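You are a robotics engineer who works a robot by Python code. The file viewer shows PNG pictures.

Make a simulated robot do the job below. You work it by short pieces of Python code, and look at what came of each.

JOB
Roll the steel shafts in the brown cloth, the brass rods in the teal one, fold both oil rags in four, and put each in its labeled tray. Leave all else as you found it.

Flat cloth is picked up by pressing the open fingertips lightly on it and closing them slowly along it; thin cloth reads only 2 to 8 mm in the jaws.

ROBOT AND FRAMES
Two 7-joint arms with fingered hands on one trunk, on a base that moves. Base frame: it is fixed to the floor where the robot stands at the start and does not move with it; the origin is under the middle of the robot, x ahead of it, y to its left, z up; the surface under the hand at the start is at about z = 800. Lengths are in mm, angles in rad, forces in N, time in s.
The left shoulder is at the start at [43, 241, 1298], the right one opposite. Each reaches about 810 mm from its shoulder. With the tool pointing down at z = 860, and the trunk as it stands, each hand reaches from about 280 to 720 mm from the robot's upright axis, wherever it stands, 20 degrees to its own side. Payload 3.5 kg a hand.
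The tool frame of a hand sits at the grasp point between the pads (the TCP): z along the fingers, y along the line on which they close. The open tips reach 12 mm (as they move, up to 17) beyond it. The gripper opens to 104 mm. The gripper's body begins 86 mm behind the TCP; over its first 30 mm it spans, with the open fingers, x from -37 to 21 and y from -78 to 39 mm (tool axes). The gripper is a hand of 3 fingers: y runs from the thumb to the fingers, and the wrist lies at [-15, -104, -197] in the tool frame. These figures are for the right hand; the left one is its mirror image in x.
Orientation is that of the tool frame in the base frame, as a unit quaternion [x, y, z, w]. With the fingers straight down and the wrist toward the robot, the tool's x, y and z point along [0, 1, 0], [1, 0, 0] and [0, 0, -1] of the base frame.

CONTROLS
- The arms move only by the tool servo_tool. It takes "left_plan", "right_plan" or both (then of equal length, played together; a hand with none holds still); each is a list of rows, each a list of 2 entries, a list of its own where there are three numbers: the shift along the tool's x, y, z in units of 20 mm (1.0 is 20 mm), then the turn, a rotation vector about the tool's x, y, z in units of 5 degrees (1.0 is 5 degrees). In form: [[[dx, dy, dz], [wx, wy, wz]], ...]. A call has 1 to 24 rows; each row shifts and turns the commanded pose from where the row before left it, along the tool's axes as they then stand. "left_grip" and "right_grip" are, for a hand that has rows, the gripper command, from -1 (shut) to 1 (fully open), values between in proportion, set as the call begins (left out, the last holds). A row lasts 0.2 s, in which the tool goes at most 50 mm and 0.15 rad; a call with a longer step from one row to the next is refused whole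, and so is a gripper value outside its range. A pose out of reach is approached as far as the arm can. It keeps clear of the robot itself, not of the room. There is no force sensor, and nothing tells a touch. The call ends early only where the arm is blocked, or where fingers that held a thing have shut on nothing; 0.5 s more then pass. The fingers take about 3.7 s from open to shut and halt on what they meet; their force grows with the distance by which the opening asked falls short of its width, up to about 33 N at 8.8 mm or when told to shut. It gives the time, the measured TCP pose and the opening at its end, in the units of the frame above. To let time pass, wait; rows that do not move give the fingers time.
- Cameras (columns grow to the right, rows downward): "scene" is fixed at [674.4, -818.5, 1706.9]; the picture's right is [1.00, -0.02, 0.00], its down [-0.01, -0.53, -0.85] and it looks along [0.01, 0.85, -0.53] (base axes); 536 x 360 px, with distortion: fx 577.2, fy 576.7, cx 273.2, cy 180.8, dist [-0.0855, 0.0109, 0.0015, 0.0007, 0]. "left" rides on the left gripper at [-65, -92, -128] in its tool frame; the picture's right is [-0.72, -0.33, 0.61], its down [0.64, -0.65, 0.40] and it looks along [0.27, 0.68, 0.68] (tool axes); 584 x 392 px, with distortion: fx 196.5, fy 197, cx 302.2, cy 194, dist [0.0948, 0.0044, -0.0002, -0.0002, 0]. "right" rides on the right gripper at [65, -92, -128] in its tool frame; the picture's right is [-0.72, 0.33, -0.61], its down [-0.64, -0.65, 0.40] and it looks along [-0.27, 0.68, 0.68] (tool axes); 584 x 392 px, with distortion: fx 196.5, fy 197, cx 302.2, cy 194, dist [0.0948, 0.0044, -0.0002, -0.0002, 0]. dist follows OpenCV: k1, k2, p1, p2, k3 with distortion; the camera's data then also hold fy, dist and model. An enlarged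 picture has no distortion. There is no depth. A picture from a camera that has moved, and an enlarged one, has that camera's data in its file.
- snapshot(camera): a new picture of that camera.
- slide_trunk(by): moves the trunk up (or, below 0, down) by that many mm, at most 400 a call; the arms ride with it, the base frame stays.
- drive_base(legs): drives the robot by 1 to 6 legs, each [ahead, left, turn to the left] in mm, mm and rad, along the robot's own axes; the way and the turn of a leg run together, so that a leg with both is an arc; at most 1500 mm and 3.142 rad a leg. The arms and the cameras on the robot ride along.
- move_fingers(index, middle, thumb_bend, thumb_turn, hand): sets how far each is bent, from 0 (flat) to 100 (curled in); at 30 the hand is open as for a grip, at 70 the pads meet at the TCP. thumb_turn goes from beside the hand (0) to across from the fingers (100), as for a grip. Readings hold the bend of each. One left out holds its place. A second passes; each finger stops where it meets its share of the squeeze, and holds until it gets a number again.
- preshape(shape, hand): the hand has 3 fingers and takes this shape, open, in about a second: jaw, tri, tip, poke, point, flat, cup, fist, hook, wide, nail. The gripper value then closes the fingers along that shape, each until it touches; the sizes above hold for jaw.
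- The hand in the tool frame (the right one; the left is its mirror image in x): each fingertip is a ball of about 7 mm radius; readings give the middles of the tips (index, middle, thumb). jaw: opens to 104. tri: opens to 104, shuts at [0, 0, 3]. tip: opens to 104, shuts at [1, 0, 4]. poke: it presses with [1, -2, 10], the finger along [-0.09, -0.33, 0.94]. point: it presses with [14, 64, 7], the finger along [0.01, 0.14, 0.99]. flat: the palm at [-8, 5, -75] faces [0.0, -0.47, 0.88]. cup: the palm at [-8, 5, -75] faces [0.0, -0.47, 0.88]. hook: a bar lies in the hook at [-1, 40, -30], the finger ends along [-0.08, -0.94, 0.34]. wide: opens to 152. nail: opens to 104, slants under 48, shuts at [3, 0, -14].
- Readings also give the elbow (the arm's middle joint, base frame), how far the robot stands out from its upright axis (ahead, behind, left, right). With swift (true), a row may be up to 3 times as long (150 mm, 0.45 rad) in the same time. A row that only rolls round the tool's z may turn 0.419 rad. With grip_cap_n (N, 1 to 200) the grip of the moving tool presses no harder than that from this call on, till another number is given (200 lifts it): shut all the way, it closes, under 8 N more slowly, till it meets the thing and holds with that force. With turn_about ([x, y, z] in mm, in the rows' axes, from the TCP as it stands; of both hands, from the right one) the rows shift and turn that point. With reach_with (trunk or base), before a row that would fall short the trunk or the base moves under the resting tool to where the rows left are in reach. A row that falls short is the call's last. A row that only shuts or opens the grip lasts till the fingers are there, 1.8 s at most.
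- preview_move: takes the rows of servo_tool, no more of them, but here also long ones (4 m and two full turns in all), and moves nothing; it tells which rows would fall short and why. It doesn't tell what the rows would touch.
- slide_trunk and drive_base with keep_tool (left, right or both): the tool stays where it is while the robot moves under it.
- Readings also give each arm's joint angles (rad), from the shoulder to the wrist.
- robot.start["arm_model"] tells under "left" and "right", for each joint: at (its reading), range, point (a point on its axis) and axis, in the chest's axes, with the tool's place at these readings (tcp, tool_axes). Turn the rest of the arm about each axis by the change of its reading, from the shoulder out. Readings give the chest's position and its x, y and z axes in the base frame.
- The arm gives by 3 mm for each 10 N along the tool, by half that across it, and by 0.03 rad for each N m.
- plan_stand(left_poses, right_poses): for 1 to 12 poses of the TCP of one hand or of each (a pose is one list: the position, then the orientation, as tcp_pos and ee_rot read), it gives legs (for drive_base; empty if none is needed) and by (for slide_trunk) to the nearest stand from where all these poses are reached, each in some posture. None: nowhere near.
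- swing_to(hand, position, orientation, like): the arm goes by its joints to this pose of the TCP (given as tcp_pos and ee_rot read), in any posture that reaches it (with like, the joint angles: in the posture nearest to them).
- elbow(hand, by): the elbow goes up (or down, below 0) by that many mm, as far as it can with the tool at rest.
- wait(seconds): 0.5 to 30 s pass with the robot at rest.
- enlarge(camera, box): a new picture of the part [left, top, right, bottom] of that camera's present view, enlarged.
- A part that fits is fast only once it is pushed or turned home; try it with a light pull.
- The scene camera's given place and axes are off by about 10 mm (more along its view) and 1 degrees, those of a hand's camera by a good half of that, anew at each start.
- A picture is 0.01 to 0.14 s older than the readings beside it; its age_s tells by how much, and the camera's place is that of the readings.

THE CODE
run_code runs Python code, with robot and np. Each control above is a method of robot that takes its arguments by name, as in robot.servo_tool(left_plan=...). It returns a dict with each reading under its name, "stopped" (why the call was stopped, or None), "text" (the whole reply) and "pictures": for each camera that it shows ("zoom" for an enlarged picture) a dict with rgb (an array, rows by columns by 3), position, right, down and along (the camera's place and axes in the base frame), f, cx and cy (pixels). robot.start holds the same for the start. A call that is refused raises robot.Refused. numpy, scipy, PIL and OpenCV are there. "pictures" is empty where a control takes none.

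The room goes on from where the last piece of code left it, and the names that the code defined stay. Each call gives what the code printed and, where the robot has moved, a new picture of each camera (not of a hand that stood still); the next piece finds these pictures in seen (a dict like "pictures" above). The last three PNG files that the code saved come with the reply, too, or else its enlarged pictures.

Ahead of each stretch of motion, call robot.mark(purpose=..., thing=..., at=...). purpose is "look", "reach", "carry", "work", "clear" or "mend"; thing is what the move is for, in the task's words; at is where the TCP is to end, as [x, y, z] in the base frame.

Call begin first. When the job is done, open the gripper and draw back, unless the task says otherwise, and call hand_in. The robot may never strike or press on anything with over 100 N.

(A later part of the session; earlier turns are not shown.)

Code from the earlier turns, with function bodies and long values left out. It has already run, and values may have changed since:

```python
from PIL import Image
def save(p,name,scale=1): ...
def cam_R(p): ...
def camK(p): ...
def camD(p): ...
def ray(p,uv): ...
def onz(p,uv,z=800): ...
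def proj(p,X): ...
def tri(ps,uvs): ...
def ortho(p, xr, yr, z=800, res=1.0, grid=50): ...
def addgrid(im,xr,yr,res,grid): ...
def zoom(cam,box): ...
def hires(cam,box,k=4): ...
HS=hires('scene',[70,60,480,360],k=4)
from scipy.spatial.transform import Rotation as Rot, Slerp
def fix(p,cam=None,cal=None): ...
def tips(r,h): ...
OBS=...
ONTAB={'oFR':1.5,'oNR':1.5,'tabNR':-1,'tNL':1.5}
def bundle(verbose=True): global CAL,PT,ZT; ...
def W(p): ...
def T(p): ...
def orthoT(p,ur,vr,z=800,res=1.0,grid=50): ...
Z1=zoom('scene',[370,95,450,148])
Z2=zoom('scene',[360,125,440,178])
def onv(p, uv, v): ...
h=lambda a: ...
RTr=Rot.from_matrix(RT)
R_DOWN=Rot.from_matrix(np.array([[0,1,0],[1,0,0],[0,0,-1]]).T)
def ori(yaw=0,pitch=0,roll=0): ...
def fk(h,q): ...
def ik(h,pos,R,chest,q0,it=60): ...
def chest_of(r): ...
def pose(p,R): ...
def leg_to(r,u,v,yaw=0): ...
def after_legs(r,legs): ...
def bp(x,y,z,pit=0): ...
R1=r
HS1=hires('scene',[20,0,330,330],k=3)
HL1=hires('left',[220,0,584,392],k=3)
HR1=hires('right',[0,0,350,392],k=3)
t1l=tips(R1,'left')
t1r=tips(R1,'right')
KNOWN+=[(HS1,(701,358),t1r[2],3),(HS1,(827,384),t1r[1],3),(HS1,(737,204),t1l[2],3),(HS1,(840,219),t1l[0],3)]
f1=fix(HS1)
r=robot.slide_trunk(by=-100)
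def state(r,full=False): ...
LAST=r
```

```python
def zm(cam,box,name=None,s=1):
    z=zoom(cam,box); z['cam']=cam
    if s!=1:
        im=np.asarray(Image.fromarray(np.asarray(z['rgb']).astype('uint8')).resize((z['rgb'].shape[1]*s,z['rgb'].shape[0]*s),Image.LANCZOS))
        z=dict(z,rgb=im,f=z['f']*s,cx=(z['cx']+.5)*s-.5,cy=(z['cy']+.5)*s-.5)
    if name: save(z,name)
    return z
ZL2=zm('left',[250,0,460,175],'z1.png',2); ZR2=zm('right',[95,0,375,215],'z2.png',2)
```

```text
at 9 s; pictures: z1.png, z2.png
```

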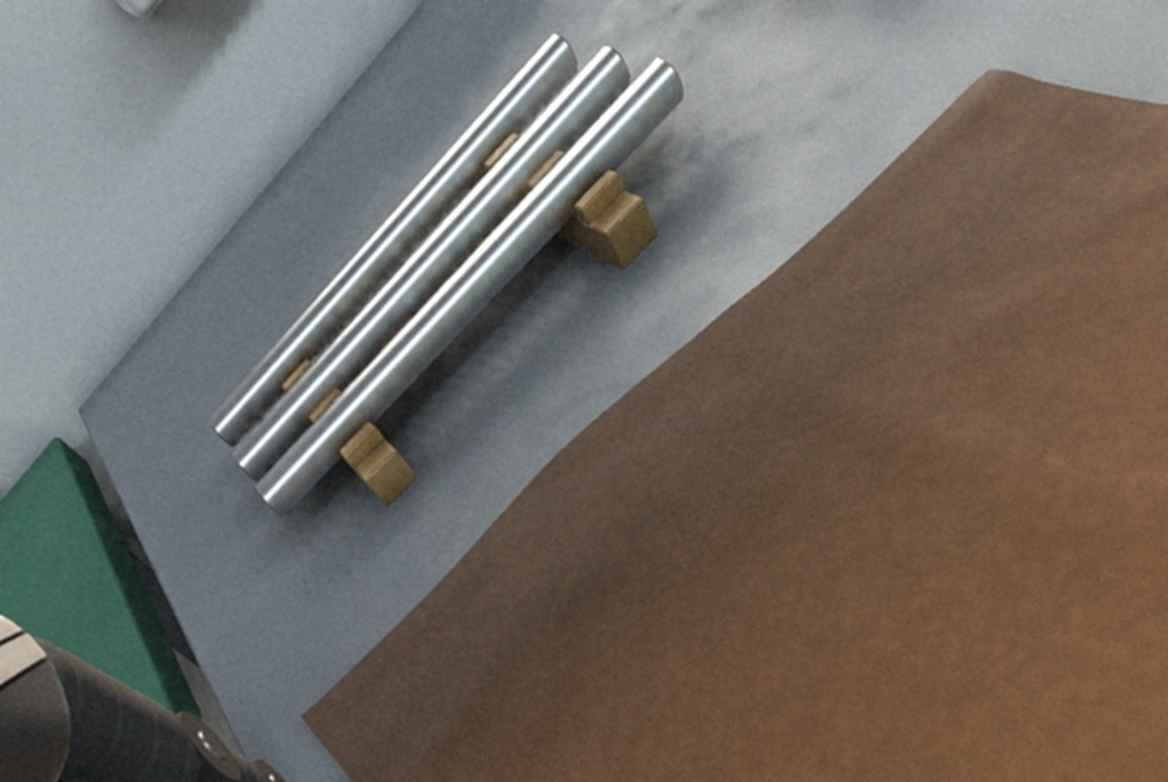

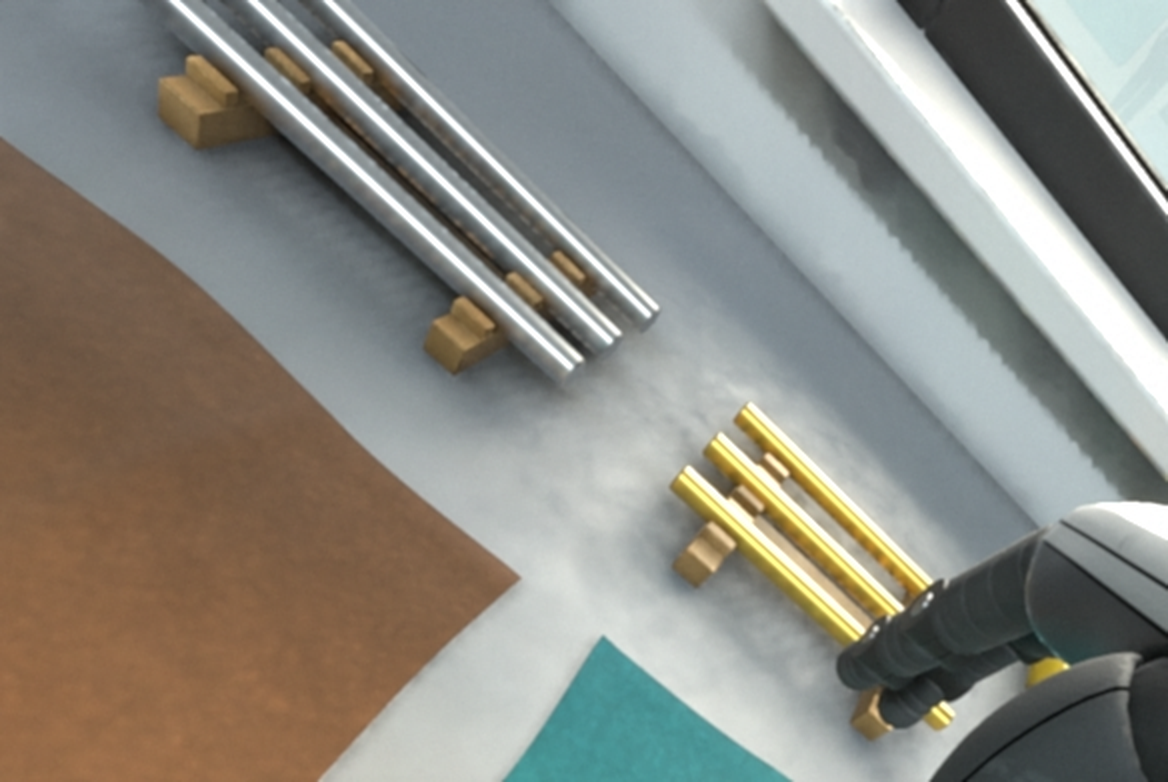

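```python
hh=lambda a:tuple((np.array(a,float)+0.5)/2-0.5)
OBS.update({
'st1R':[(Z1,hh((333,428)),1),(ZL2,(669,77),3),(ZR2,(572,372),2.5)],
'st2R':[(Z1,hh((471,447)),1),(ZL2,(617,63),3),(ZR2,(610,344),2.5)],
'st3R':[(Z1,hh((628,469)),1),(ZL2,(565,50),3),(ZR2,(650,319),2.5)],
'rkS1':[(Z1,hh((234,436)),1),(ZL2,(657,235),2),(ZR2,(455,373),2)],
'rkS2':[(Z1,hh((298,241)),1),(ZL2,(416,477),2),(ZR2,(197,149),2)],
'bFL':[(HS,(1234,162),1.5),(ZL2,(302,714),2)],
})
OBS['br1L'].append((ZR2,(679,476),2.5));OBS['br2L'].append((ZR2,(713,442),2.5));OBS['br3L'].append((ZR2,(743,411),2.5))
OBS['bFR'].append((ZR2,(521,577),2));OBS['tFL'].append((ZR2,(603,635),2))
ONTAB.update(rkS1=0.3,rkS2=0.3,bFL=2)
bundle(False)
for n in ('st1R','st2R','st3R','br1R','br2R','br3R','br1L','br2L','br3L','rkS1','rkS2','bFL','bFR','bNL','bNR','tFL','tFR','tNL','tNR'): print(n,T(PT[n]),[np.round(proj(fix(p),PT[n])[0]-uv,1).tolist() for p,uv,s in OBS[n]])
print(T(onz(fix(ZL2),[(268,500),(243,467),(222,433)],PT['st1R'][2])))

CMD={}
def sync(r,hands=('left','right')):
    for hd in hands: CMD[hd]=(np.array(r[hd+'_tcp_pos'],float),Rot.from_quat(r[hd+'_ee_rot']))
def g_of(w): return float(np.clip(w/52-1,-1,1))
def path(hd,wps,n=None,step=40,astep=0.12,smooth=True):
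    """wps: list of (table pos, Rot or None). Rounded polyline; returns dense samples and its cost in rows"""
    P=[CMD[hd][0]];Rs=[CMD[hd][1]]
    for p,Rq in wps: P.append(W(p));Rs.append(Rq if Rq is not None else Rs[-1])
    P=np.array(P)
    c=np.array([max(np.linalg.norm(P[i+1]-P[i])/step,(Rs[i].inv()*Rs[i+1]).magnitude()/astep,1e-3) for i in range(len(P)-1)])
    return P,Rs,c
def rows_from(hd,poses):
    p,Rq=CMD[hd]; rows=[]
    for pn,Rn in poses:
        rows.append([[float(a) for a in Rq.inv().apply(pn-p)/20],[float(a) for a in np.degrees((Rq.inv()*Rn).as_rotvec())/5]]); p,Rq=pn,Rn
    return rows
def plan(left=None,right=None,step=40,astep=0.12,ns=None):
    d={k:v for k,v in (('left',left),('right',right)) if v is not None}
    pp={k:path(k,v,step=step,astep=astep) for k,v in d.items()}
    if ns is None: ns=np.ceil(np.max([c for _,_,c in pp.values()],0)-1e-6).astype(int)
    out={}
    for k,(P,Rs,c) in pp.items():
        poses=[]
        for i,n in enumerate(ns):
            sl=Slerp([0,1],Rot.concatenate([Rs[i],Rs[i+1]]))
            for j in range(1,n+1): poses.append((P[i]+(P[i+1]-P[i])*j/n,sl(j/n)))
        out[k]=poses
    return out
def go(left=None,right=None,lw=None,rw=None,step=40,astep=0.12,ns=None,preview=False,quiet=False,**kw):
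    global LAST
    out=plan(left,right,step,astep,ns); N=len(next(iter(out.values())))
    if preview:
        pv=robot.preview_move(**{k+'_plan':rows_from(k,v[::max(1,int(np.ceil(N/23)))]+v[-1:]) for k,v in out.items()}); print(pv['text']); return pv
    for a in range(0,N,24):
        args={k+'_plan':rows_from(k,v[a:a+24]) for k,v in out.items()}
        if a==0:
            if lw is not None: args['left_grip']=g_of(lw)
            if rw is not None: args['right_grip']=g_of(rw)
        r=robot.servo_tool(**args,**kw); LAST=r
        for k,v in out.items(): CMD[k]=v[a:a+24][-1]
        if r['stopped']:
            print('STOPPED',r['stopped']); sync(r,list(out)); break
    for k in out: TIPLOG.append((k,r[k+'_shape'],r[k+'_gripper_width'],r[k+'_fingertips'],r[k+'_bend']))
    if not quiet:
        state(r); print('  err',{k:np.round(T(r[k+'_tcp_pos'])-T(CMD[k][0]),1).tolist() for k in out})
    return r
TIPLOG=[]
sync(LAST)
go(left=[([490,1130,824],ori(0,15))],right=[([490,879,824],ori(0,15))],preview=True)
go(left=[([490,1130,824],ori(0,10))],right=[([490,879,824],ori(0,10))],preview=True)
go(left=[([452,1130,824],ori(0,5))],right=[([452,879,824],ori(0,5))],preview=True)
```

```text
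scene [-1.13, -0.06, 0.04] [ 0.6 -4.8 11.4]
left [-0.04, -0.48, -0.3] [2.5 1.5 2. ]
right [0.05, 0.08, 0.48] [-2.7  3.5 -8.7]
ZT 798.0745176585813 +- 0.9205522659562482
st1R [ 421.  1030.1  822.8] [[-0.2, -0.0], [-0.8, 1.1], [1.8, -0.1]]
st2R [ 454.8 1030.3  823. ] [[-0.2, -0.2], [-1.3, 1.7], [2.3, 1.0]]
st3R [ 492.9 1030.2  823.1] [[-0.1, -0.0], [-0.5, 0.6], [0.9, 0.2]]
br1R [419.4 790.3 821.8] [[0.1, -0.3], [-0.2, 1.0], [0.8, 1.0]]
br2R [455.3 789.8 822.2] [[0.2, -0.4], [0.8, 1.0], [0.5, 0.7]]
br3R [493.3 790.7 821.7] [[0.2, -0.3], [0.8, 0.4], [-0.1, 0.8]]
br1L [415.9 968.3 824.2] [[-0.2, 0.1], [-0.0, 0.0], [0.2, 0.1]]
br2L [451.5 968.3 824.4] [[-0.1, -0.6], [0.1, -0.1], [-1.0, 0.4]]
br3L [489.4 968.  824.8] [[-0.5, -0.0], [-0.1, 0.2], [0.2, 0.2]]
rkS1 [ 394.4 1063.9  799.1] [[0.4, 0.2], [0.0, -0.6], [-1.9, 0.9]]
rkS2 [ 394.  1179.5  799. ] [[0.2, 0.4], [0.9, -0.1], [-0.7, -0.6]]
bFL [ 335.7 1267.5  800.4] [[0.5, 0.2], [0.4, 0.4]]
bFR [332.9 986.  799.7] [[-1.4, 0.3], [-0.6, 0.0], [0.3, -0.2], [-0.0, 0.4]]
bNL [  32.2 1273.   800.1] [[0.4, -0.1], [0.3, 0.2]]
bNR [ 29.  993.4 799.8] [[-1.3, -0.2], [-0.2, -0.2]]
tFL [336.  948.1 800.8] [[0.1, 1.0], [-0.5, -0.3], [-0.2, 0.5], [-0.4, -0.3]]
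tFR [333.9 666.1 799.7] [[-1.5, -0.1], [-0.8, -0.2], [0.3, 0.3]]
tNL [ 32.5 955.2 799.5] [[0.0, 0.2], [-0.5, -0.7], [0.1, 0.2]]
tNR [ 30.2 672.8 800.1] [[-0.3, 0.0], [0.0, -0.1]]
[[ 421.3 1228.3  822.8]
 [ 455.2 1229.   822.8]
 [ 491.  1228.1  822.8]]
every row is in reach
left fingertips at the last pose, as now bent (base frame): [[1248.0, 903.0, 833.0], [1255.0, 918.0, 832.0], [1143.0, 945.0, 804.0]]
right fingertips at the last pose, as now bent (base frame): [[1172.0, 676.0, 835.0], [1168.0, 659.0, 835.0], [1063.0, 707.0, 806.0]]
every row is in reach
left fingertips at the last pose, as now bent (base frame): [[1249.0, 902.0, 828.0], [1255.0, 918.0, 827.0], [1142.0, 946.0, 809.0]]
right fingertips at the last pose, as now bent (base frame): [[1173.0, 676.0, 830.0], [1168.0, 659.0, 830.0], [1062.0, 707.0, 811.0]]
every row is in reach
left fingertips at the last pose, as now bent (base frame): [[1213.0, 915.0, 823.0], [1220.0, 930.0, 822.0], [1105.0, 958.0, 814.0]]
right fingertips at the last pose, as now bent (base frame): [[1137.0, 688.0, 825.0], [1133.0, 671.0, 824.0], [1025.0, 720.0, 816.0]]
at 9 s; pictures: scene
```

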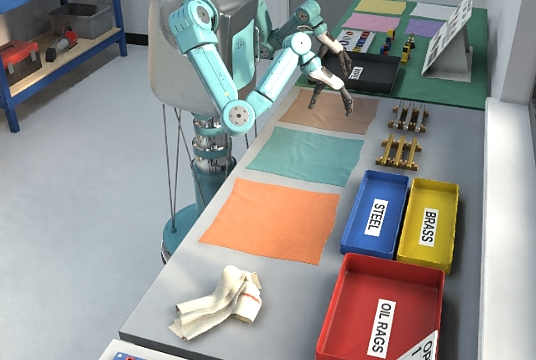

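```python
def mark(purpose,thing,p): robot.mark(purpose=purpose,thing=thing,at=[float(a) for a in W(p)])
SV,BV=1129.5,879.3
mark('reach','first steel shaft and first brass rod',[420,SV,824])
go(left=[([300,1180,888],ori(0,0))],right=[([330,881,895],ori(0,0))],lw=60,rw=60,step=28)
r=go(left=[([419.5,SV,858],ori(0,0))],right=[([416.5,BV,858],ori(0,0))],lw=24,rw=23,step=22)
print(TIPLOG)
ZL=zm('left',[200,90,440,300],'z1.png',2); ZR=zm('right',[160,90,400,300],'z2.png',2); ZS=zm('scene',[350,70,470,175],'z3.png',2)
```

```text
t 10.6 stopped None base [-224.5 1007.4] 0.2
left [ 300.1 1180.   886.3] ypr [-0.2 -0.2  0.1] w 61.5 bend [47.0, 46.0, 46.0, 99.0] tips [[337.0, 1174.6, 883.0], [337.9, 1190.5, 882.6], [262.2, 1179.4, 883.6]] elbow [ -14.7 1307.3  938. ]
right [330.6 881.2 894.2] ypr [ 0.2 -0.   0. ] w 60.0 bend [47.0, 47.0, 47.0, 99.0] tips [[367.8, 887.3, 889.8], [367.5, 870.7, 890.3], [291.6, 880.6, 891.4]] elbow [ 41.1 686.9 982. ]
  err {'left': [0.1, 0.0, -1.7], 'right': [0.6, 0.2, -0.8]}
t 12.5 stopped None base [-224.6 1007.4] 0.2
left [ 419.1 1129.9  855.3] ypr [-0.2 -0.1  0.1] w 23.4 bend [61.0, 61.0, 61.0, 100.0] tips [[438.2, 1124.4, 851.2], [437.7, 1141.1, 851.0], [400.3, 1130.1, 851.9]] elbow [  73.1 1279.2 1007. ]
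right [417.  879.4 857.2] ypr [-0.2 -0.   0. ] w 21.3 bend [61.0, 61.0, 62.0, 100.0] tips [[435.7, 884.7, 852.5], [435.2, 868.6, 852.9], [398.2, 878.9, 853.4]] elbow [  75.3  722.9 1009. ]
  err {'left': [-0.4, 0.4, -2.7], 'right': [0.5, 0.1, -0.8]}
[('left', 'jaw', 61.5, [[-5.3, 36.9, 3.2], [10.6, 37.7, 3.6], [-0.8, -37.9, 2.8]], [47.0, 46.0, 46.0, 99.0]), ('right', 'jaw', 60.0, [[6.0, 37.2, 4.4], [-10.6, 36.9, 3.9], [-0.5, -39.0, 2.8]], [47.0, 47.0, 47.0, 99.0]), ('left', 'jaw', 23.4, [[-5.4, 19.2, 4.1], [11.3, 18.6, 4.3], [0.1, -18.8, 3.4]], [61.0, 61.0, 61.0, 100.0]), ('right', 'jaw', 21.3, [[5.4, 18.6, 4.7], [-10.7, 18.2, 4.3], [-0.6, -18.8, 3.8]], [61.0, 61.0, 62.0, 100.0])]
at 13 s; pictures: scene, right, left, z1.png, z2.png, z3.png
```

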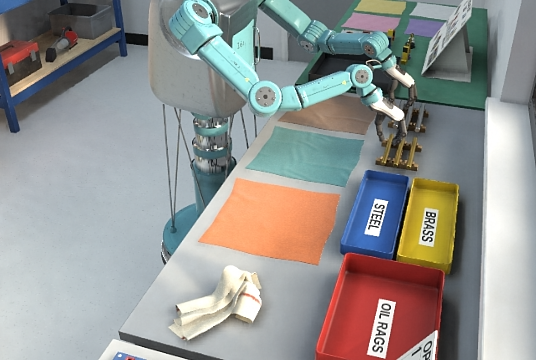

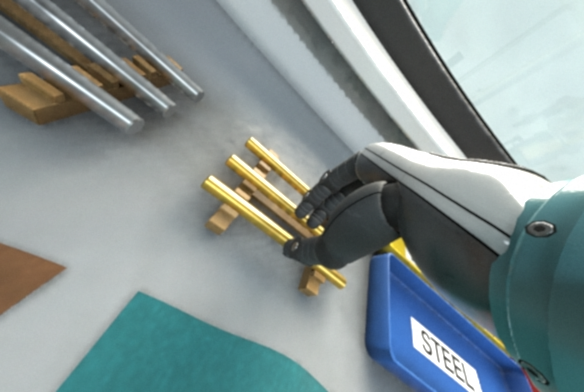

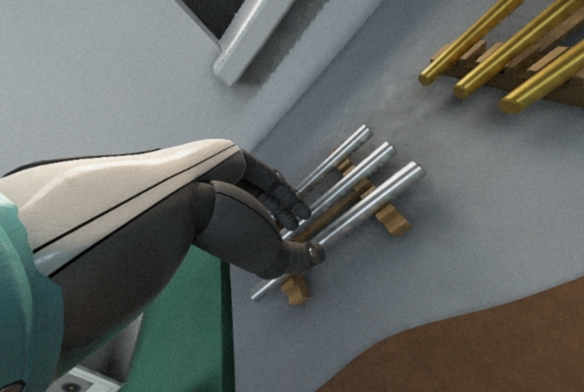

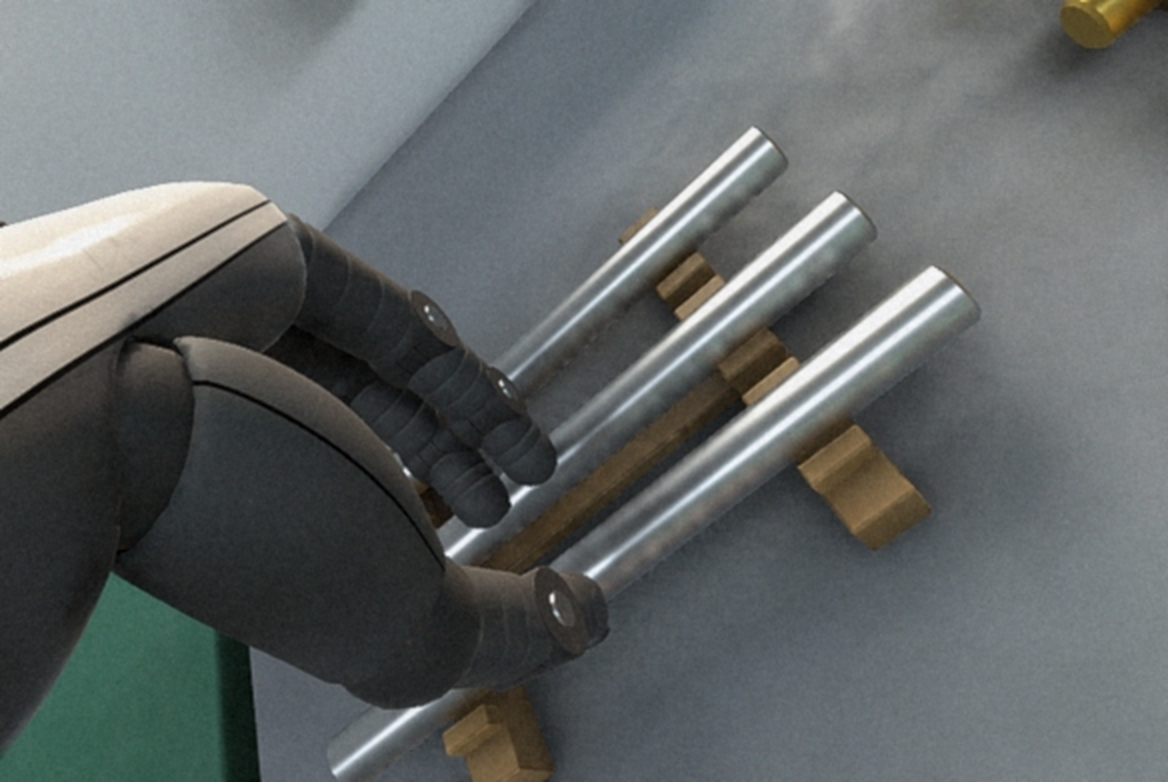

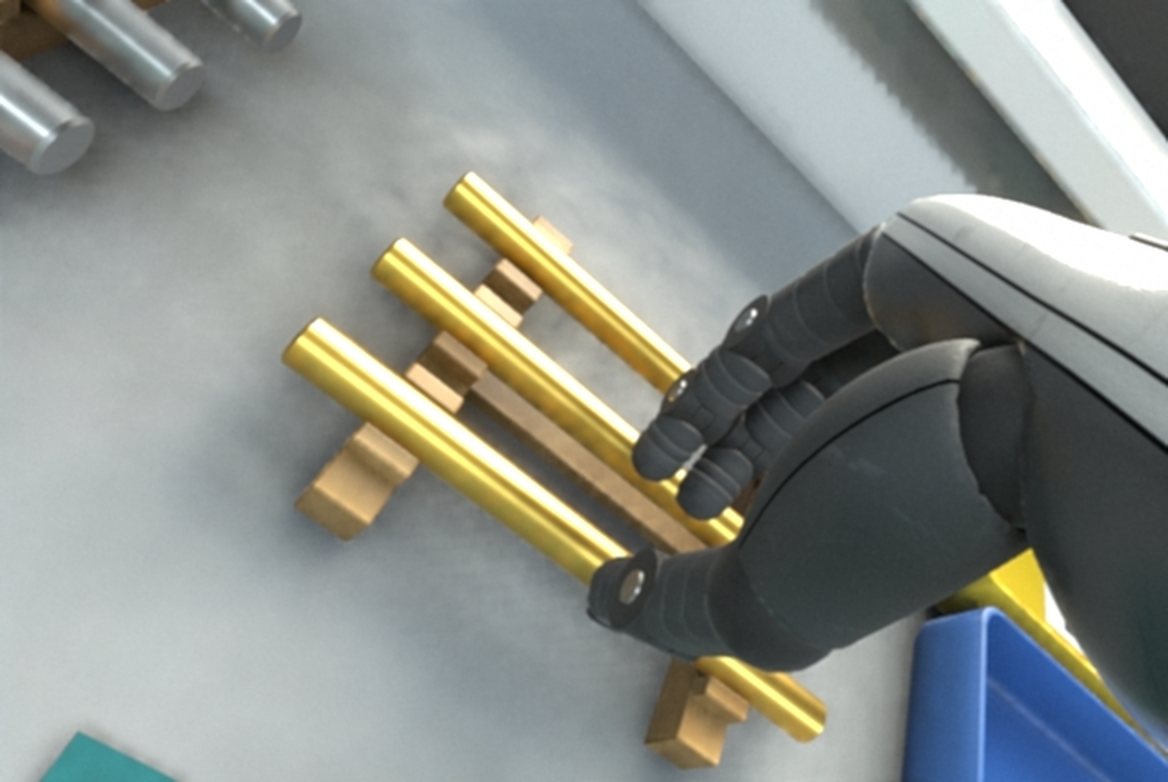

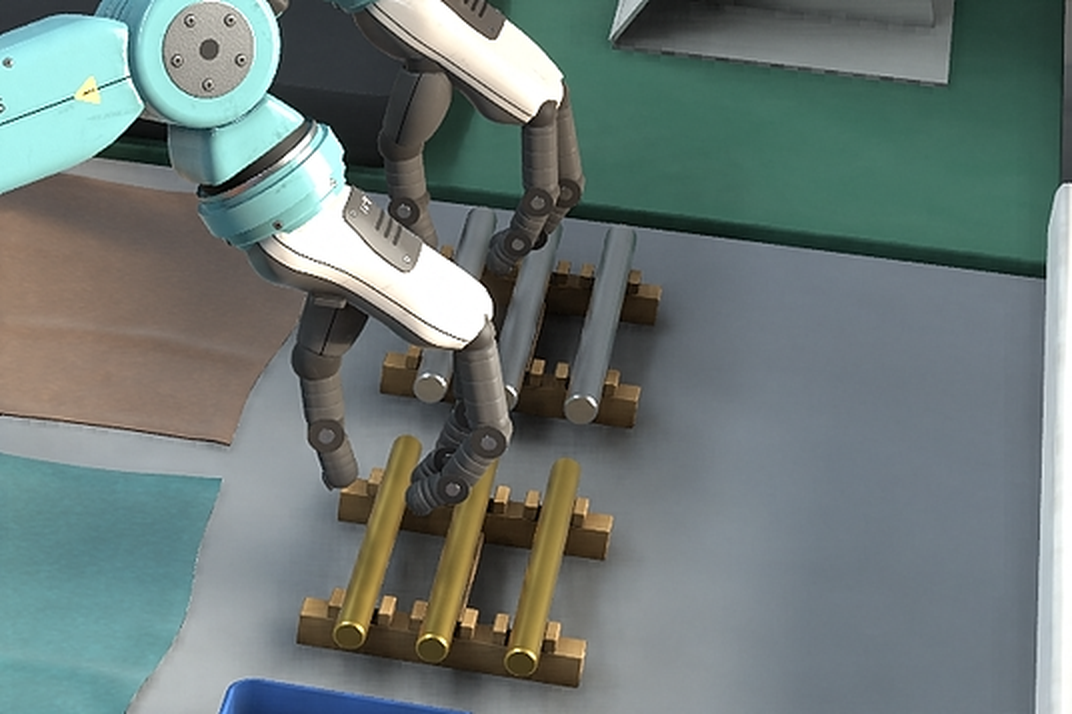

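```python
ZL3,ZR3=ZL,ZR
OBS['st1R']+=[(ZL3,(957,290),3),(ZR3,(62,146),3)]
OBS['st2R']+=[(ZL3,(858,213),3),(ZR3,(178,87),3)]
OBS['st3R']+=[(ZL3,(771,144),3),(ZR3,(282,31),3)]
OBS['br1L']+=[(ZR3,(299,337),3),(ZL3,(1088,22),3)]
OBS['br2L']+=[(ZR3,(386,254),3)]
OBS['br3L']+=[(ZR3,(457,187),3)]
OBS['br1R']+=[(ZR3,(815,724),5)]
OBS['rkS1']+=[(ZL3,(931,511),3)]
OBS['tFL']+=[(ZR3,(80,730),3)]
bundle(False)
for n in ('st1R','st2R','st3R','br1R','br2R','br3R','br1L','br2L','br3L','rkS1','rkS2','bFL','bFR','tFL'): print(n,T(PT[n]),[np.round(proj(fix(p),PT[n])[0]-uv,1).tolist() for p,uv,s in OBS[n]])
print(T(onz(fix(ZL3),[(340,765)],PT['st1R'][2])))
zs=fix(ZS); tr=T(tips(LAST,'right'))
print(proj(zs,tips(LAST,'right')),tr)
print('DIP,PIP,thumbIP rel TCP',onv(zs,[(453,489),(487,443)],tr[1][1]-8)-T(LAST['right_tcp_pos']),onv(zs,[(326,436)],tr[2][1]-9)-T(LAST['right_tcp_pos']))
```

```text
scene [-1.06, -0.07, 0.09] [ 0.8 -2.5 12.8]
left [0.09, -0.48, -0.23] [2.5 2.4 2.1]
right [-0.12, 0.05, 0.52] [-2.3  2.5 -8.8]
ZT 798.0751523258883 +- 0.8760158125809204
st1R [ 420.6 1029.4  822.7] [[-0.7, 0.0], [0.2, 0.5], [1.5, 1.2], [-3.5, -1.2], [-0.2, 0.5]]
st2R [ 454.3 1029.5  822.7] [[-0.8, 0.1], [0.1, 1.6], [2.0, 2.5], [-3.2, -0.6], [1.0, -1.7]]
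st3R [ 492.6 1029.4  823. ] [[-0.2, -0.1], [0.2, 0.4], [0.9, 0.8], [-1.9, 0.4], [0.6, 0.7]]
br1R [419.1 789.3 822. ] [[0.0, -0.5], [0.3, 0.5], [1.1, 1.3], [-4.2, -1.9]]
br2R [455.  789.1 822.1] [[0.3, -0.5], [1.2, 1.0], [0.4, 0.9]]
br3R [493.  789.8 821.6] [[0.3, -0.4], [1.3, 0.5], [-0.1, 0.9]]
br1L [423.9 970.8 820. ] [[-2.1, 0.6], [5.3, 0.6], [-1.6, -6.4], [3.4, -15.3], [113.4, 64.5]]
br2L [453.3 968.2 823.6] [[-0.2, -0.5], [0.6, -0.3], [-1.0, -0.5], [-0.8, 1.2]]
br3L [490.8 967.9 824. ] [[-0.5, 0.3], [0.0, 0.1], [-0.1, -0.3], [0.5, 0.6]]
rkS1 [ 394.1 1063.5  799. ] [[0.3, 0.1], [0.2, -0.9], [-2.6, 1.8], [-0.9, -0.3]]
rkS2 [ 394.  1179.1  799. ] [[0.5, 0.4], [1.2, -0.7], [-1.8, -0.1]]
bFL [ 335.6 1267.4  800.5] [[0.5, 0.2], [0.4, 0.4]]
bFR [333.3 985.7 799.7] [[-0.5, 0.5], [-0.5, -0.1], [-0.0, -0.2], [0.5, 0.6]]
tFL [336.3 947.8 800.7] [[0.8, 1.1], [-0.4, -0.5], [-0.5, 0.5], [-0.0, -0.1], [0.0, -0.0]]
[[ 421.  1231.5  822.7]]
[[426.3 478.1]
 [420.3 493.9]
 [341.3 470.1]] [[435.7 884.7 852.5]
 [435.2 868.6 852.9]
 [398.2 878.9 853.4]]
DIP,PIP,thumbIP rel TCP [[ 32.6 -18.8   4.9]
 [ 44.5 -18.8  30. ]] [[-26.4  -9.5  17. ]]
at 13 s; pictures: none, as the robot has not moved
```

```python
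OBS['br1L']=OBS['br1L'][:-1]; bundle(False); print(T(PT['br1L']),T(PT['br1R']),T(PT['st1R']))
sync(LAST)
mark('reach','first steel shaft and first brass rod',[419,SV,824])
r=go(left=[([411,SV,844],ori(0,25)),([419,SV,824.5],None)],right=[([408.5,BV,843.5],ori(0,25)),([416.5,BV,823.5],None)],ns=[4,3])
ZS=zm('scene',[350,90,460,180],'z3.png',2)
```

```text
scene [-1.06, -0.05, 0.1] [ 0.2 -2.7 13. ]
left [0.03, -0.39, -0.23] [1.9 1.9 2.5]
right [-0.08, 0.05, 0.53] [-2.5  3.  -8.6]
ZT 797.9131113434584 +- 0.8753243371935067
[417.2 968.3 823.5] [419.1 789.5 821.8] [ 420.8 1029.5  822.5]
t 14.4 stopped None base [-224.5 1007.4] 0.2
left [ 418.8 1129.7  824.3] ypr [ 0.2 24.9  0.3] w 23.4 bend [61.0, 61.0, 61.0, 100.0] tips [[438.0, 1124.4, 828.7], [437.4, 1141.1, 828.3], [403.2, 1129.8, 813.3]] elbow [   7.5 1297.9  949. ]
right [417.2 879.2 822.7] ypr [ 0.2 25.  -0. ] w 21.3 bend [61.0, 61.0, 62.0, 100.0] tips [[436.0, 884.7, 826.3], [435.6, 868.6, 826.5], [401.8, 878.6, 811.3]] elbow [ 11.9 701.2 954. ]
  err {'left': [-0.2, 0.2, -0.2], 'right': [0.7, -0.1, -0.8]}
at 14 s; pictures: scene, right, left, z3.png
```

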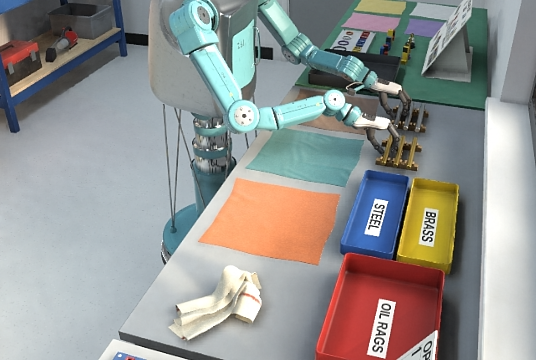

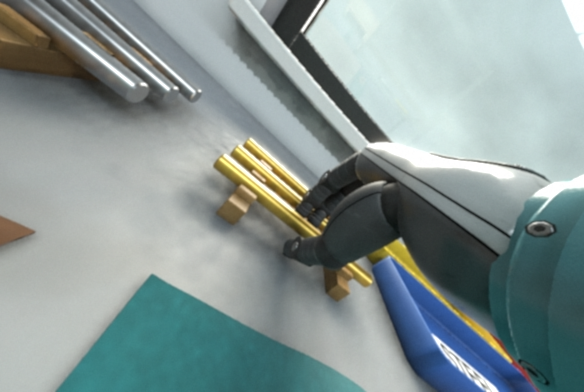

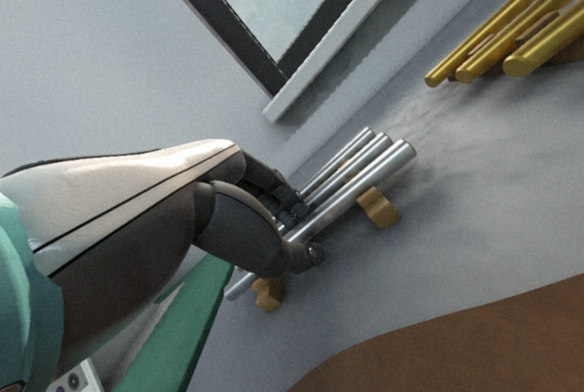

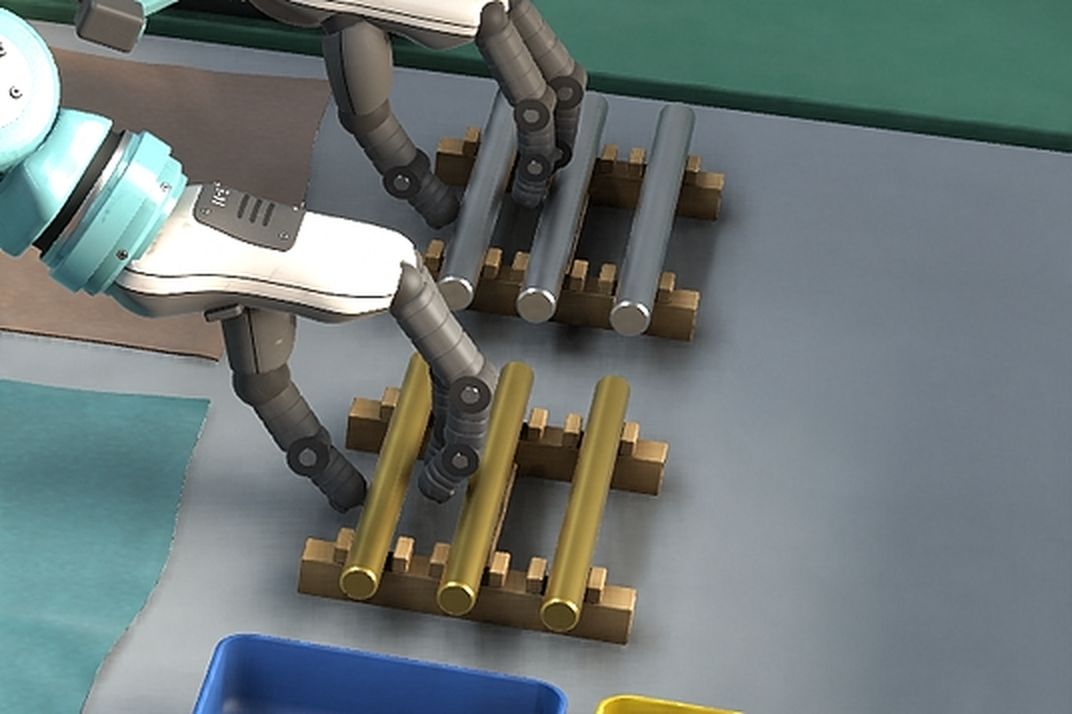

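```python
def grip(lw=None,rw=None,n=1,**kw):
    global LAST
    a={}
    z=[[[0,0,0],[0,0,0]]]*n
    if lw is not None: a.update(left_plan=z,left_grip=g_of(lw))
    if rw is not None: a.update(right_plan=z,right_grip=g_of(rw))
    r=robot.servo_tool(**a,**kw); LAST=r; state(r); return r
def here(hd): return T(CMD[hd][0])
grip(0,0,grip_cap_n=20)
mark('carry','steel shaft to the brown cloth and brass rod to the teal cloth',[205,SV,810])
r=go(left=[(here('left')+[-1,0,10],None),(here('left')+[-8,0,32],None)],right=[(here('right')+[-1,0,10],None),(here('right')+[-8,0,32],None)],ns=[1,1])
ZS=zm('scene',[350,90,460,180],'z3.png',2)
```

```text
t 16.4 stopped None base [-224.5 1007.4] 0.2
left [ 419.4 1129.7  823.9] ypr [ 0.2 24.8  0.3] w 10.2 bend [67.0, 67.0, 65.0, 100.0] tips [[431.1, 1122.6, 824.8], [431.7, 1141.4, 826.1], [409.7, 1129.0, 815.7]] elbow [   7.8 1297.   949. ]
right [417.1 878.9 823.2] ypr [ 0.2 24.9  0. ] w 6.9 bend [67.0, 66.0, 68.0, 100.0] tips [[428.2, 885.6, 824.3], [429.7, 868.3, 824.7], [409.9, 878.9, 817.8]] elbow [ 11.3 700.  954. ]
t 17.8 stopped None base [-224.5 1007.4] 0.2
left [ 411.4 1128.9  857.8] ypr [ 0.2 24.9  0.3] w 10.2 bend [67.0, 67.0, 65.0, 100.0] tips [[423.1, 1121.7, 858.8], [423.6, 1140.5, 860.1], [401.7, 1128.1, 849.5]] elbow [  11.2 1308.7  954. ]
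right [409.  878.8 855.5] ypr [ 0.2 24.9 -0.1] w 6.9 bend [67.0, 67.0, 68.0, 100.0] tips [[420.1, 885.6, 856.6], [420.6, 867.5, 856.8], [401.8, 878.9, 850.1]] elbow [ 12.  691.7 957. ]
  err {'left': [0.4, -0.6, 1.3], 'right': [0.5, -0.5, 0.0]}
at 18 s; pictures: scene, right, left, z3.png
```

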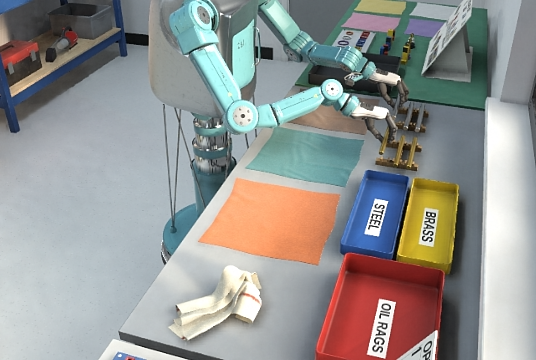

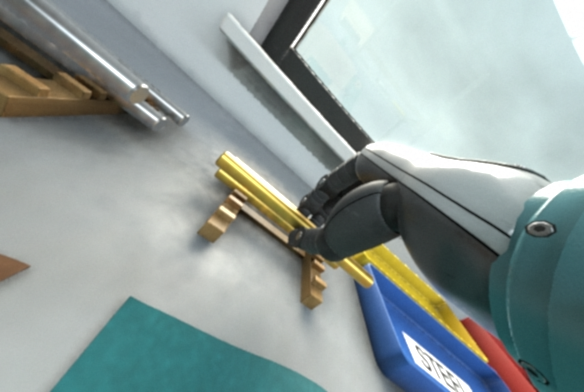

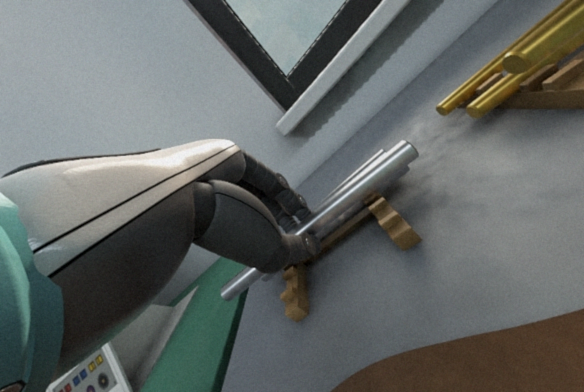

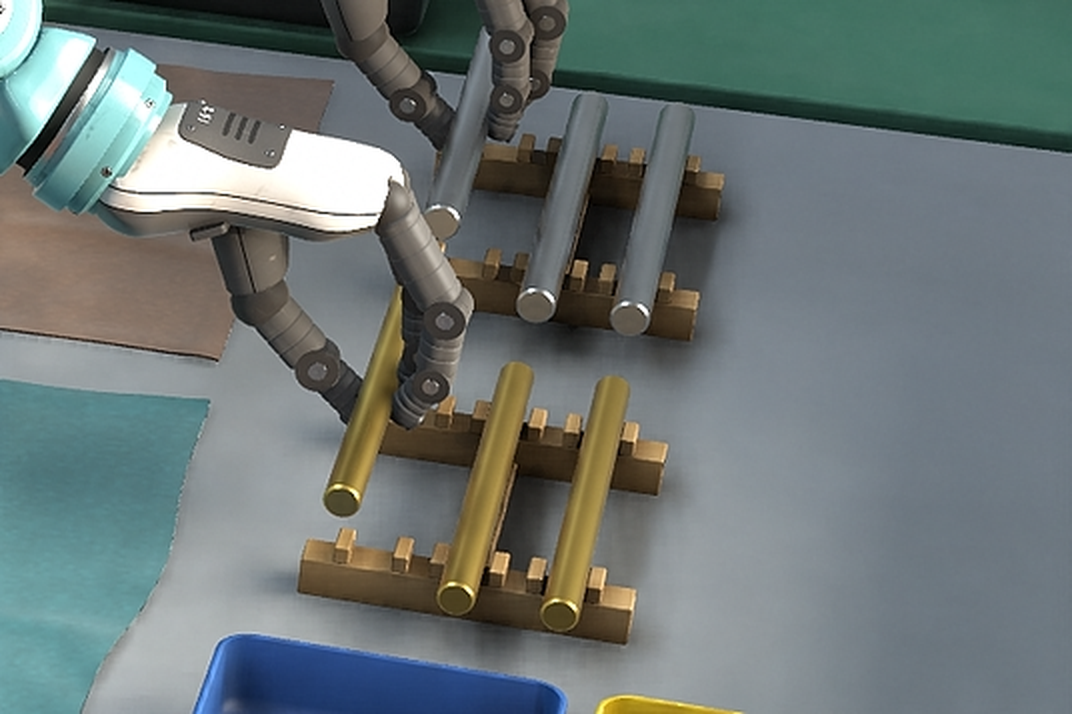

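```python
def intool(hd,P,r=None):
    r=r or LAST
    return Rot.from_quat(r[hd+'_ee_rot']).inv().apply(W(P)-np.array(r[hd+'_tcp_pos']))
zs=fix(ZS)
print('ref st2',onv(zs,[(537,304)],1029.5),'br2',onv(zs,[(457,597)],789.2))
a=onv(zs,[(443,221)],1028.7)[0];b=onv(zs,[(341,499)],789)[0]
print(a,intool('left',a),b,intool('right',b))
ZL=zm('left',[200,110,440,320],'z1.png',2); ZR=zm('right',[180,110,400,310],'z2.png',2)
for z,hd,rr in ((ZL,'left',100),(ZR,'right',90)):
    Rq=Rot.from_quat(LAST[hd+'_ee_rot'])
    for dz in (-4,0,4):
        print(hd,dz,proj(fix(z),np.array(LAST[hd+'_tcp_pos'])+Rq.apply([[-rr,0,dz],[rr,0,dz]])).round(0).tolist())
```

```text
ref st2 [[ 455.  1029.5  823.5]] br2 [[455.3 789.2 822.5]]
[ 413.  1028.7  855.6] [-100.2    0.1    2. ] [409.  789.  856.4] [-89.8   0.1  -0.8]
left -4 [[916.0, 129.0], [231.0, 691.0]]
left 0 [[922.0, 141.0], [245.0, 692.0]]
left 4 [[927.0, 153.0], [258.0, 693.0]]
right -4 [[902.0, 675.0], [300.0, 184.0]]
right 0 [[889.0, 677.0], [293.0, 195.0]]
right 4 [[876.0, 679.0], [286.0, 206.0]]
at 18 s; pictures: z1.png, z2.png
```

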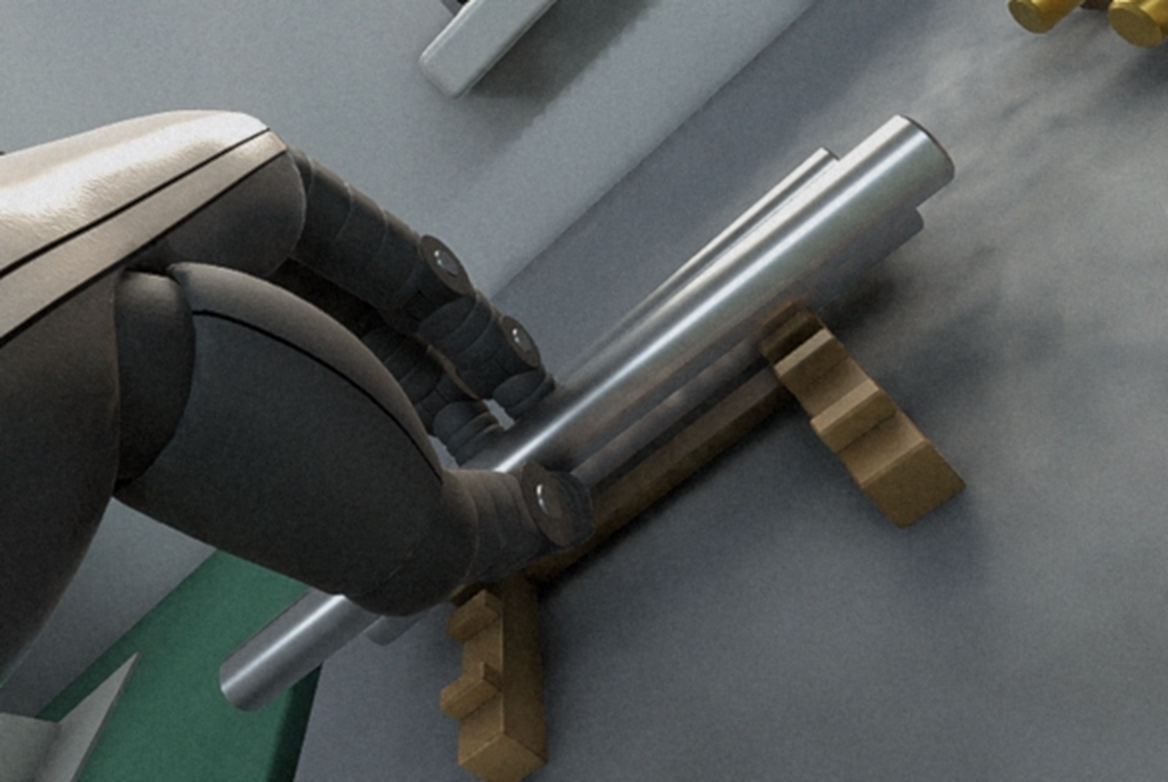

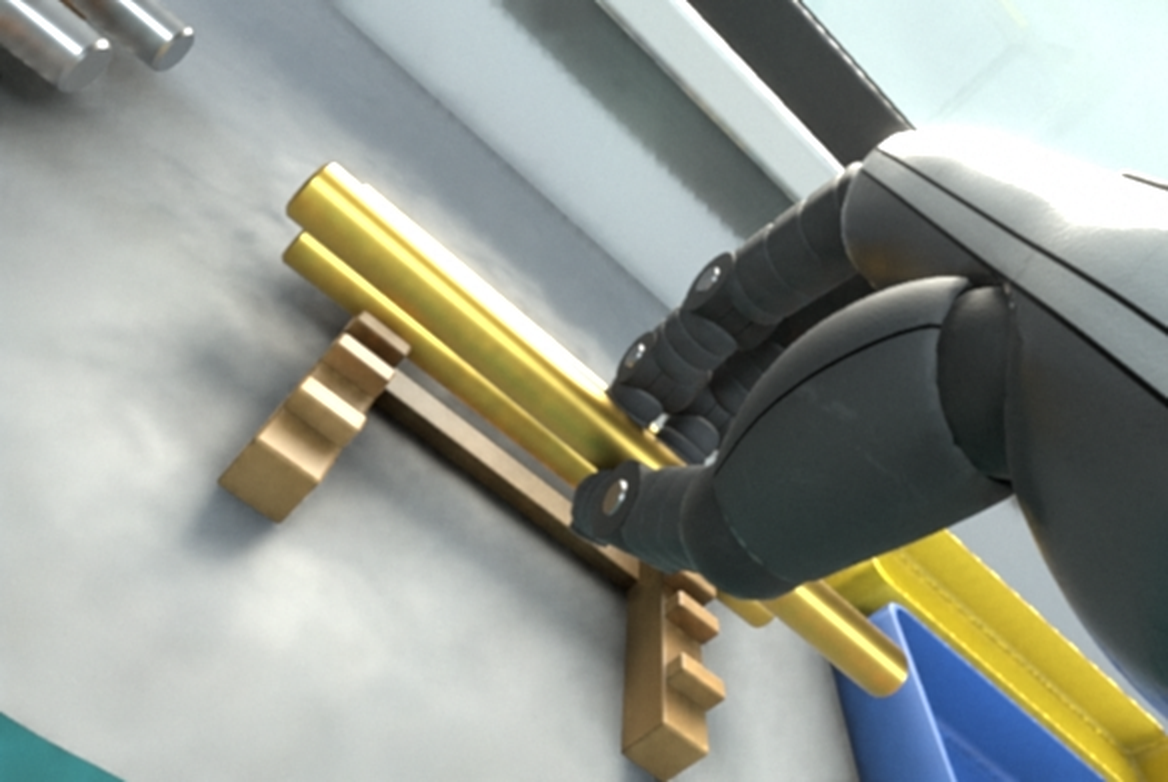

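```python
TV=810.5
mark('carry','steel shaft to the brown cloth and brass rod to the teal cloth',[204,SV,811])
r=go(left=[([330,SV,866],ori(0,14)),([225,SV,845],ori(0,2)),([205,SV,825],ori(0,0)),([204,SV,811],None)],
     right=[([335,850,866],ori(0,14)),([237,815,845],ori(0,2)),([218,TV,825],ori(0,0)),([217,TV,811],None)],ns=[3,3,2,2])
ZS=zm('scene',[280,85,390,185],'z3.png',2)
```

```text
t 20.4 stopped None base [-224.5 1007.4] 0.2
left [ 203.5 1128.8  812.8] ypr [ 0.2 -0.3 -0.1] w 9.3 bend [67.0, 66.0, 65.0, 100.0] tips [[213.6, 1122.6, 808.0], [215.4, 1139.2, 809.3], [191.2, 1128.0, 809.5]] elbow [ -73.2 1345.4  924. ]
right [218.  809.9 812.4] ypr [0.1 0.1 0.1] w 6.9 bend [68.0, 67.0, 68.0, 100.0] tips [[228.2, 819.0, 808.7], [229.1, 798.5, 808.7], [209.6, 810.9, 810.2]] elbow [-78.4 597.4 958. ]
  err {'left': [-0.5, -0.7, 1.8], 'right': [1.0, -0.6, 1.4]}
at 20 s; pictures: scene, right, left, z3.png
```

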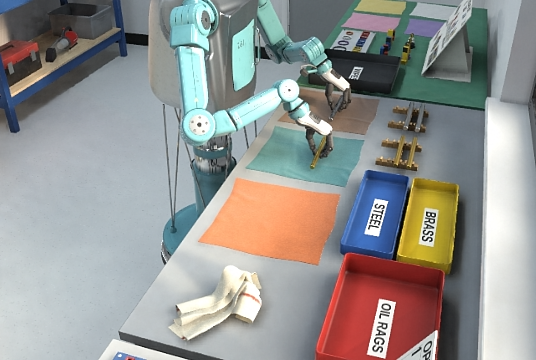

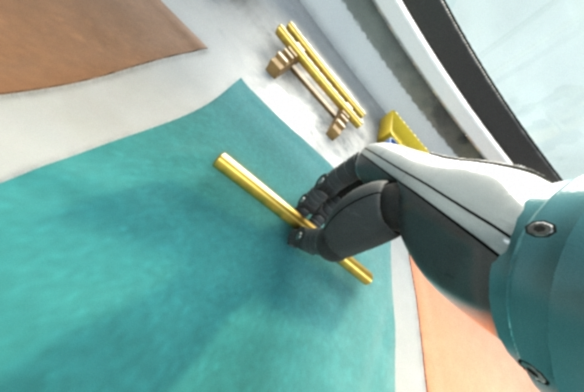

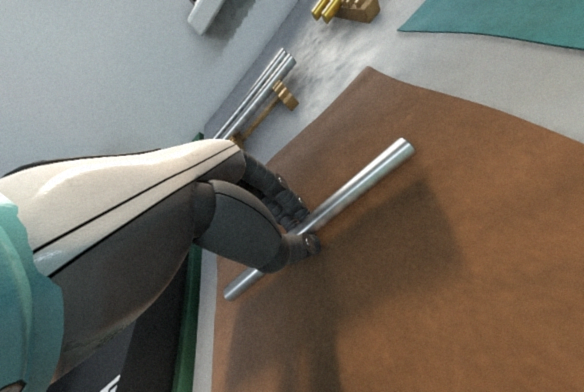

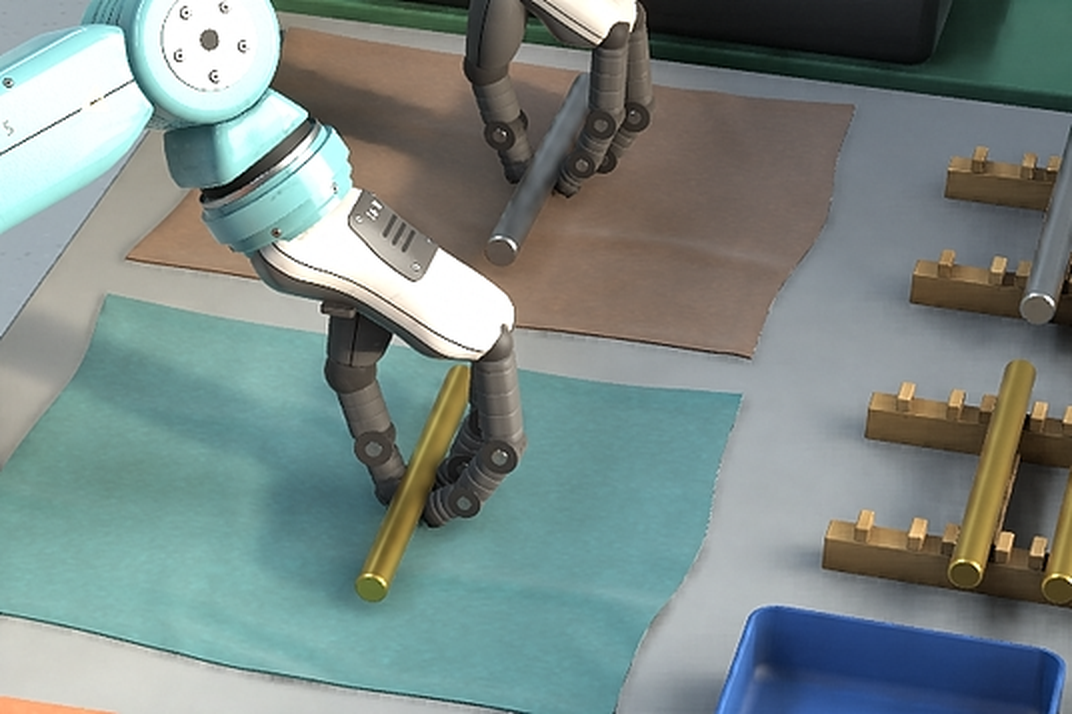

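```python
mark('clear','steel shaft and brass rod',[204,SV,850])
r=go(left=[(here('left')+[0,0,1],None),(here('left')+[0,0,1],None)],right=[(here('right')+[0,0,1],None),(here('right')+[0,0,1],None)],ns=[1,2],lw=24,rw=23)
ZS=zm('scene',[280,85,390,185],'z3.png',2)
```

```text
t 22.9 stopped None base [-224.6 1007.4] 0.2
left [ 203.5 1128.8  812.9] ypr [ 0.2 -0.3 -0.1] w 26.1 bend [61.0, 61.0, 59.0, 100.0] tips [[222.7, 1122.6, 808.2], [222.3, 1140.4, 808.9], [183.3, 1128.8, 810.6]] elbow [ -73.2 1345.4  924. ]
right [217.9 809.6 812.4] ypr [0.1 0.1 0.1] w 20.7 bend [63.0, 62.0, 62.0, 100.0] tips [[234.2, 815.7, 808.5], [235.9, 799.1, 808.3], [201.1, 809.2, 809.7]] elbow [-78.4 597.4 958. ]
  err {'left': [-0.5, -0.7, 0.9], 'right': [0.9, -0.9, 0.4]}
at 23 s; pictures: scene, right, left, z3.png
```

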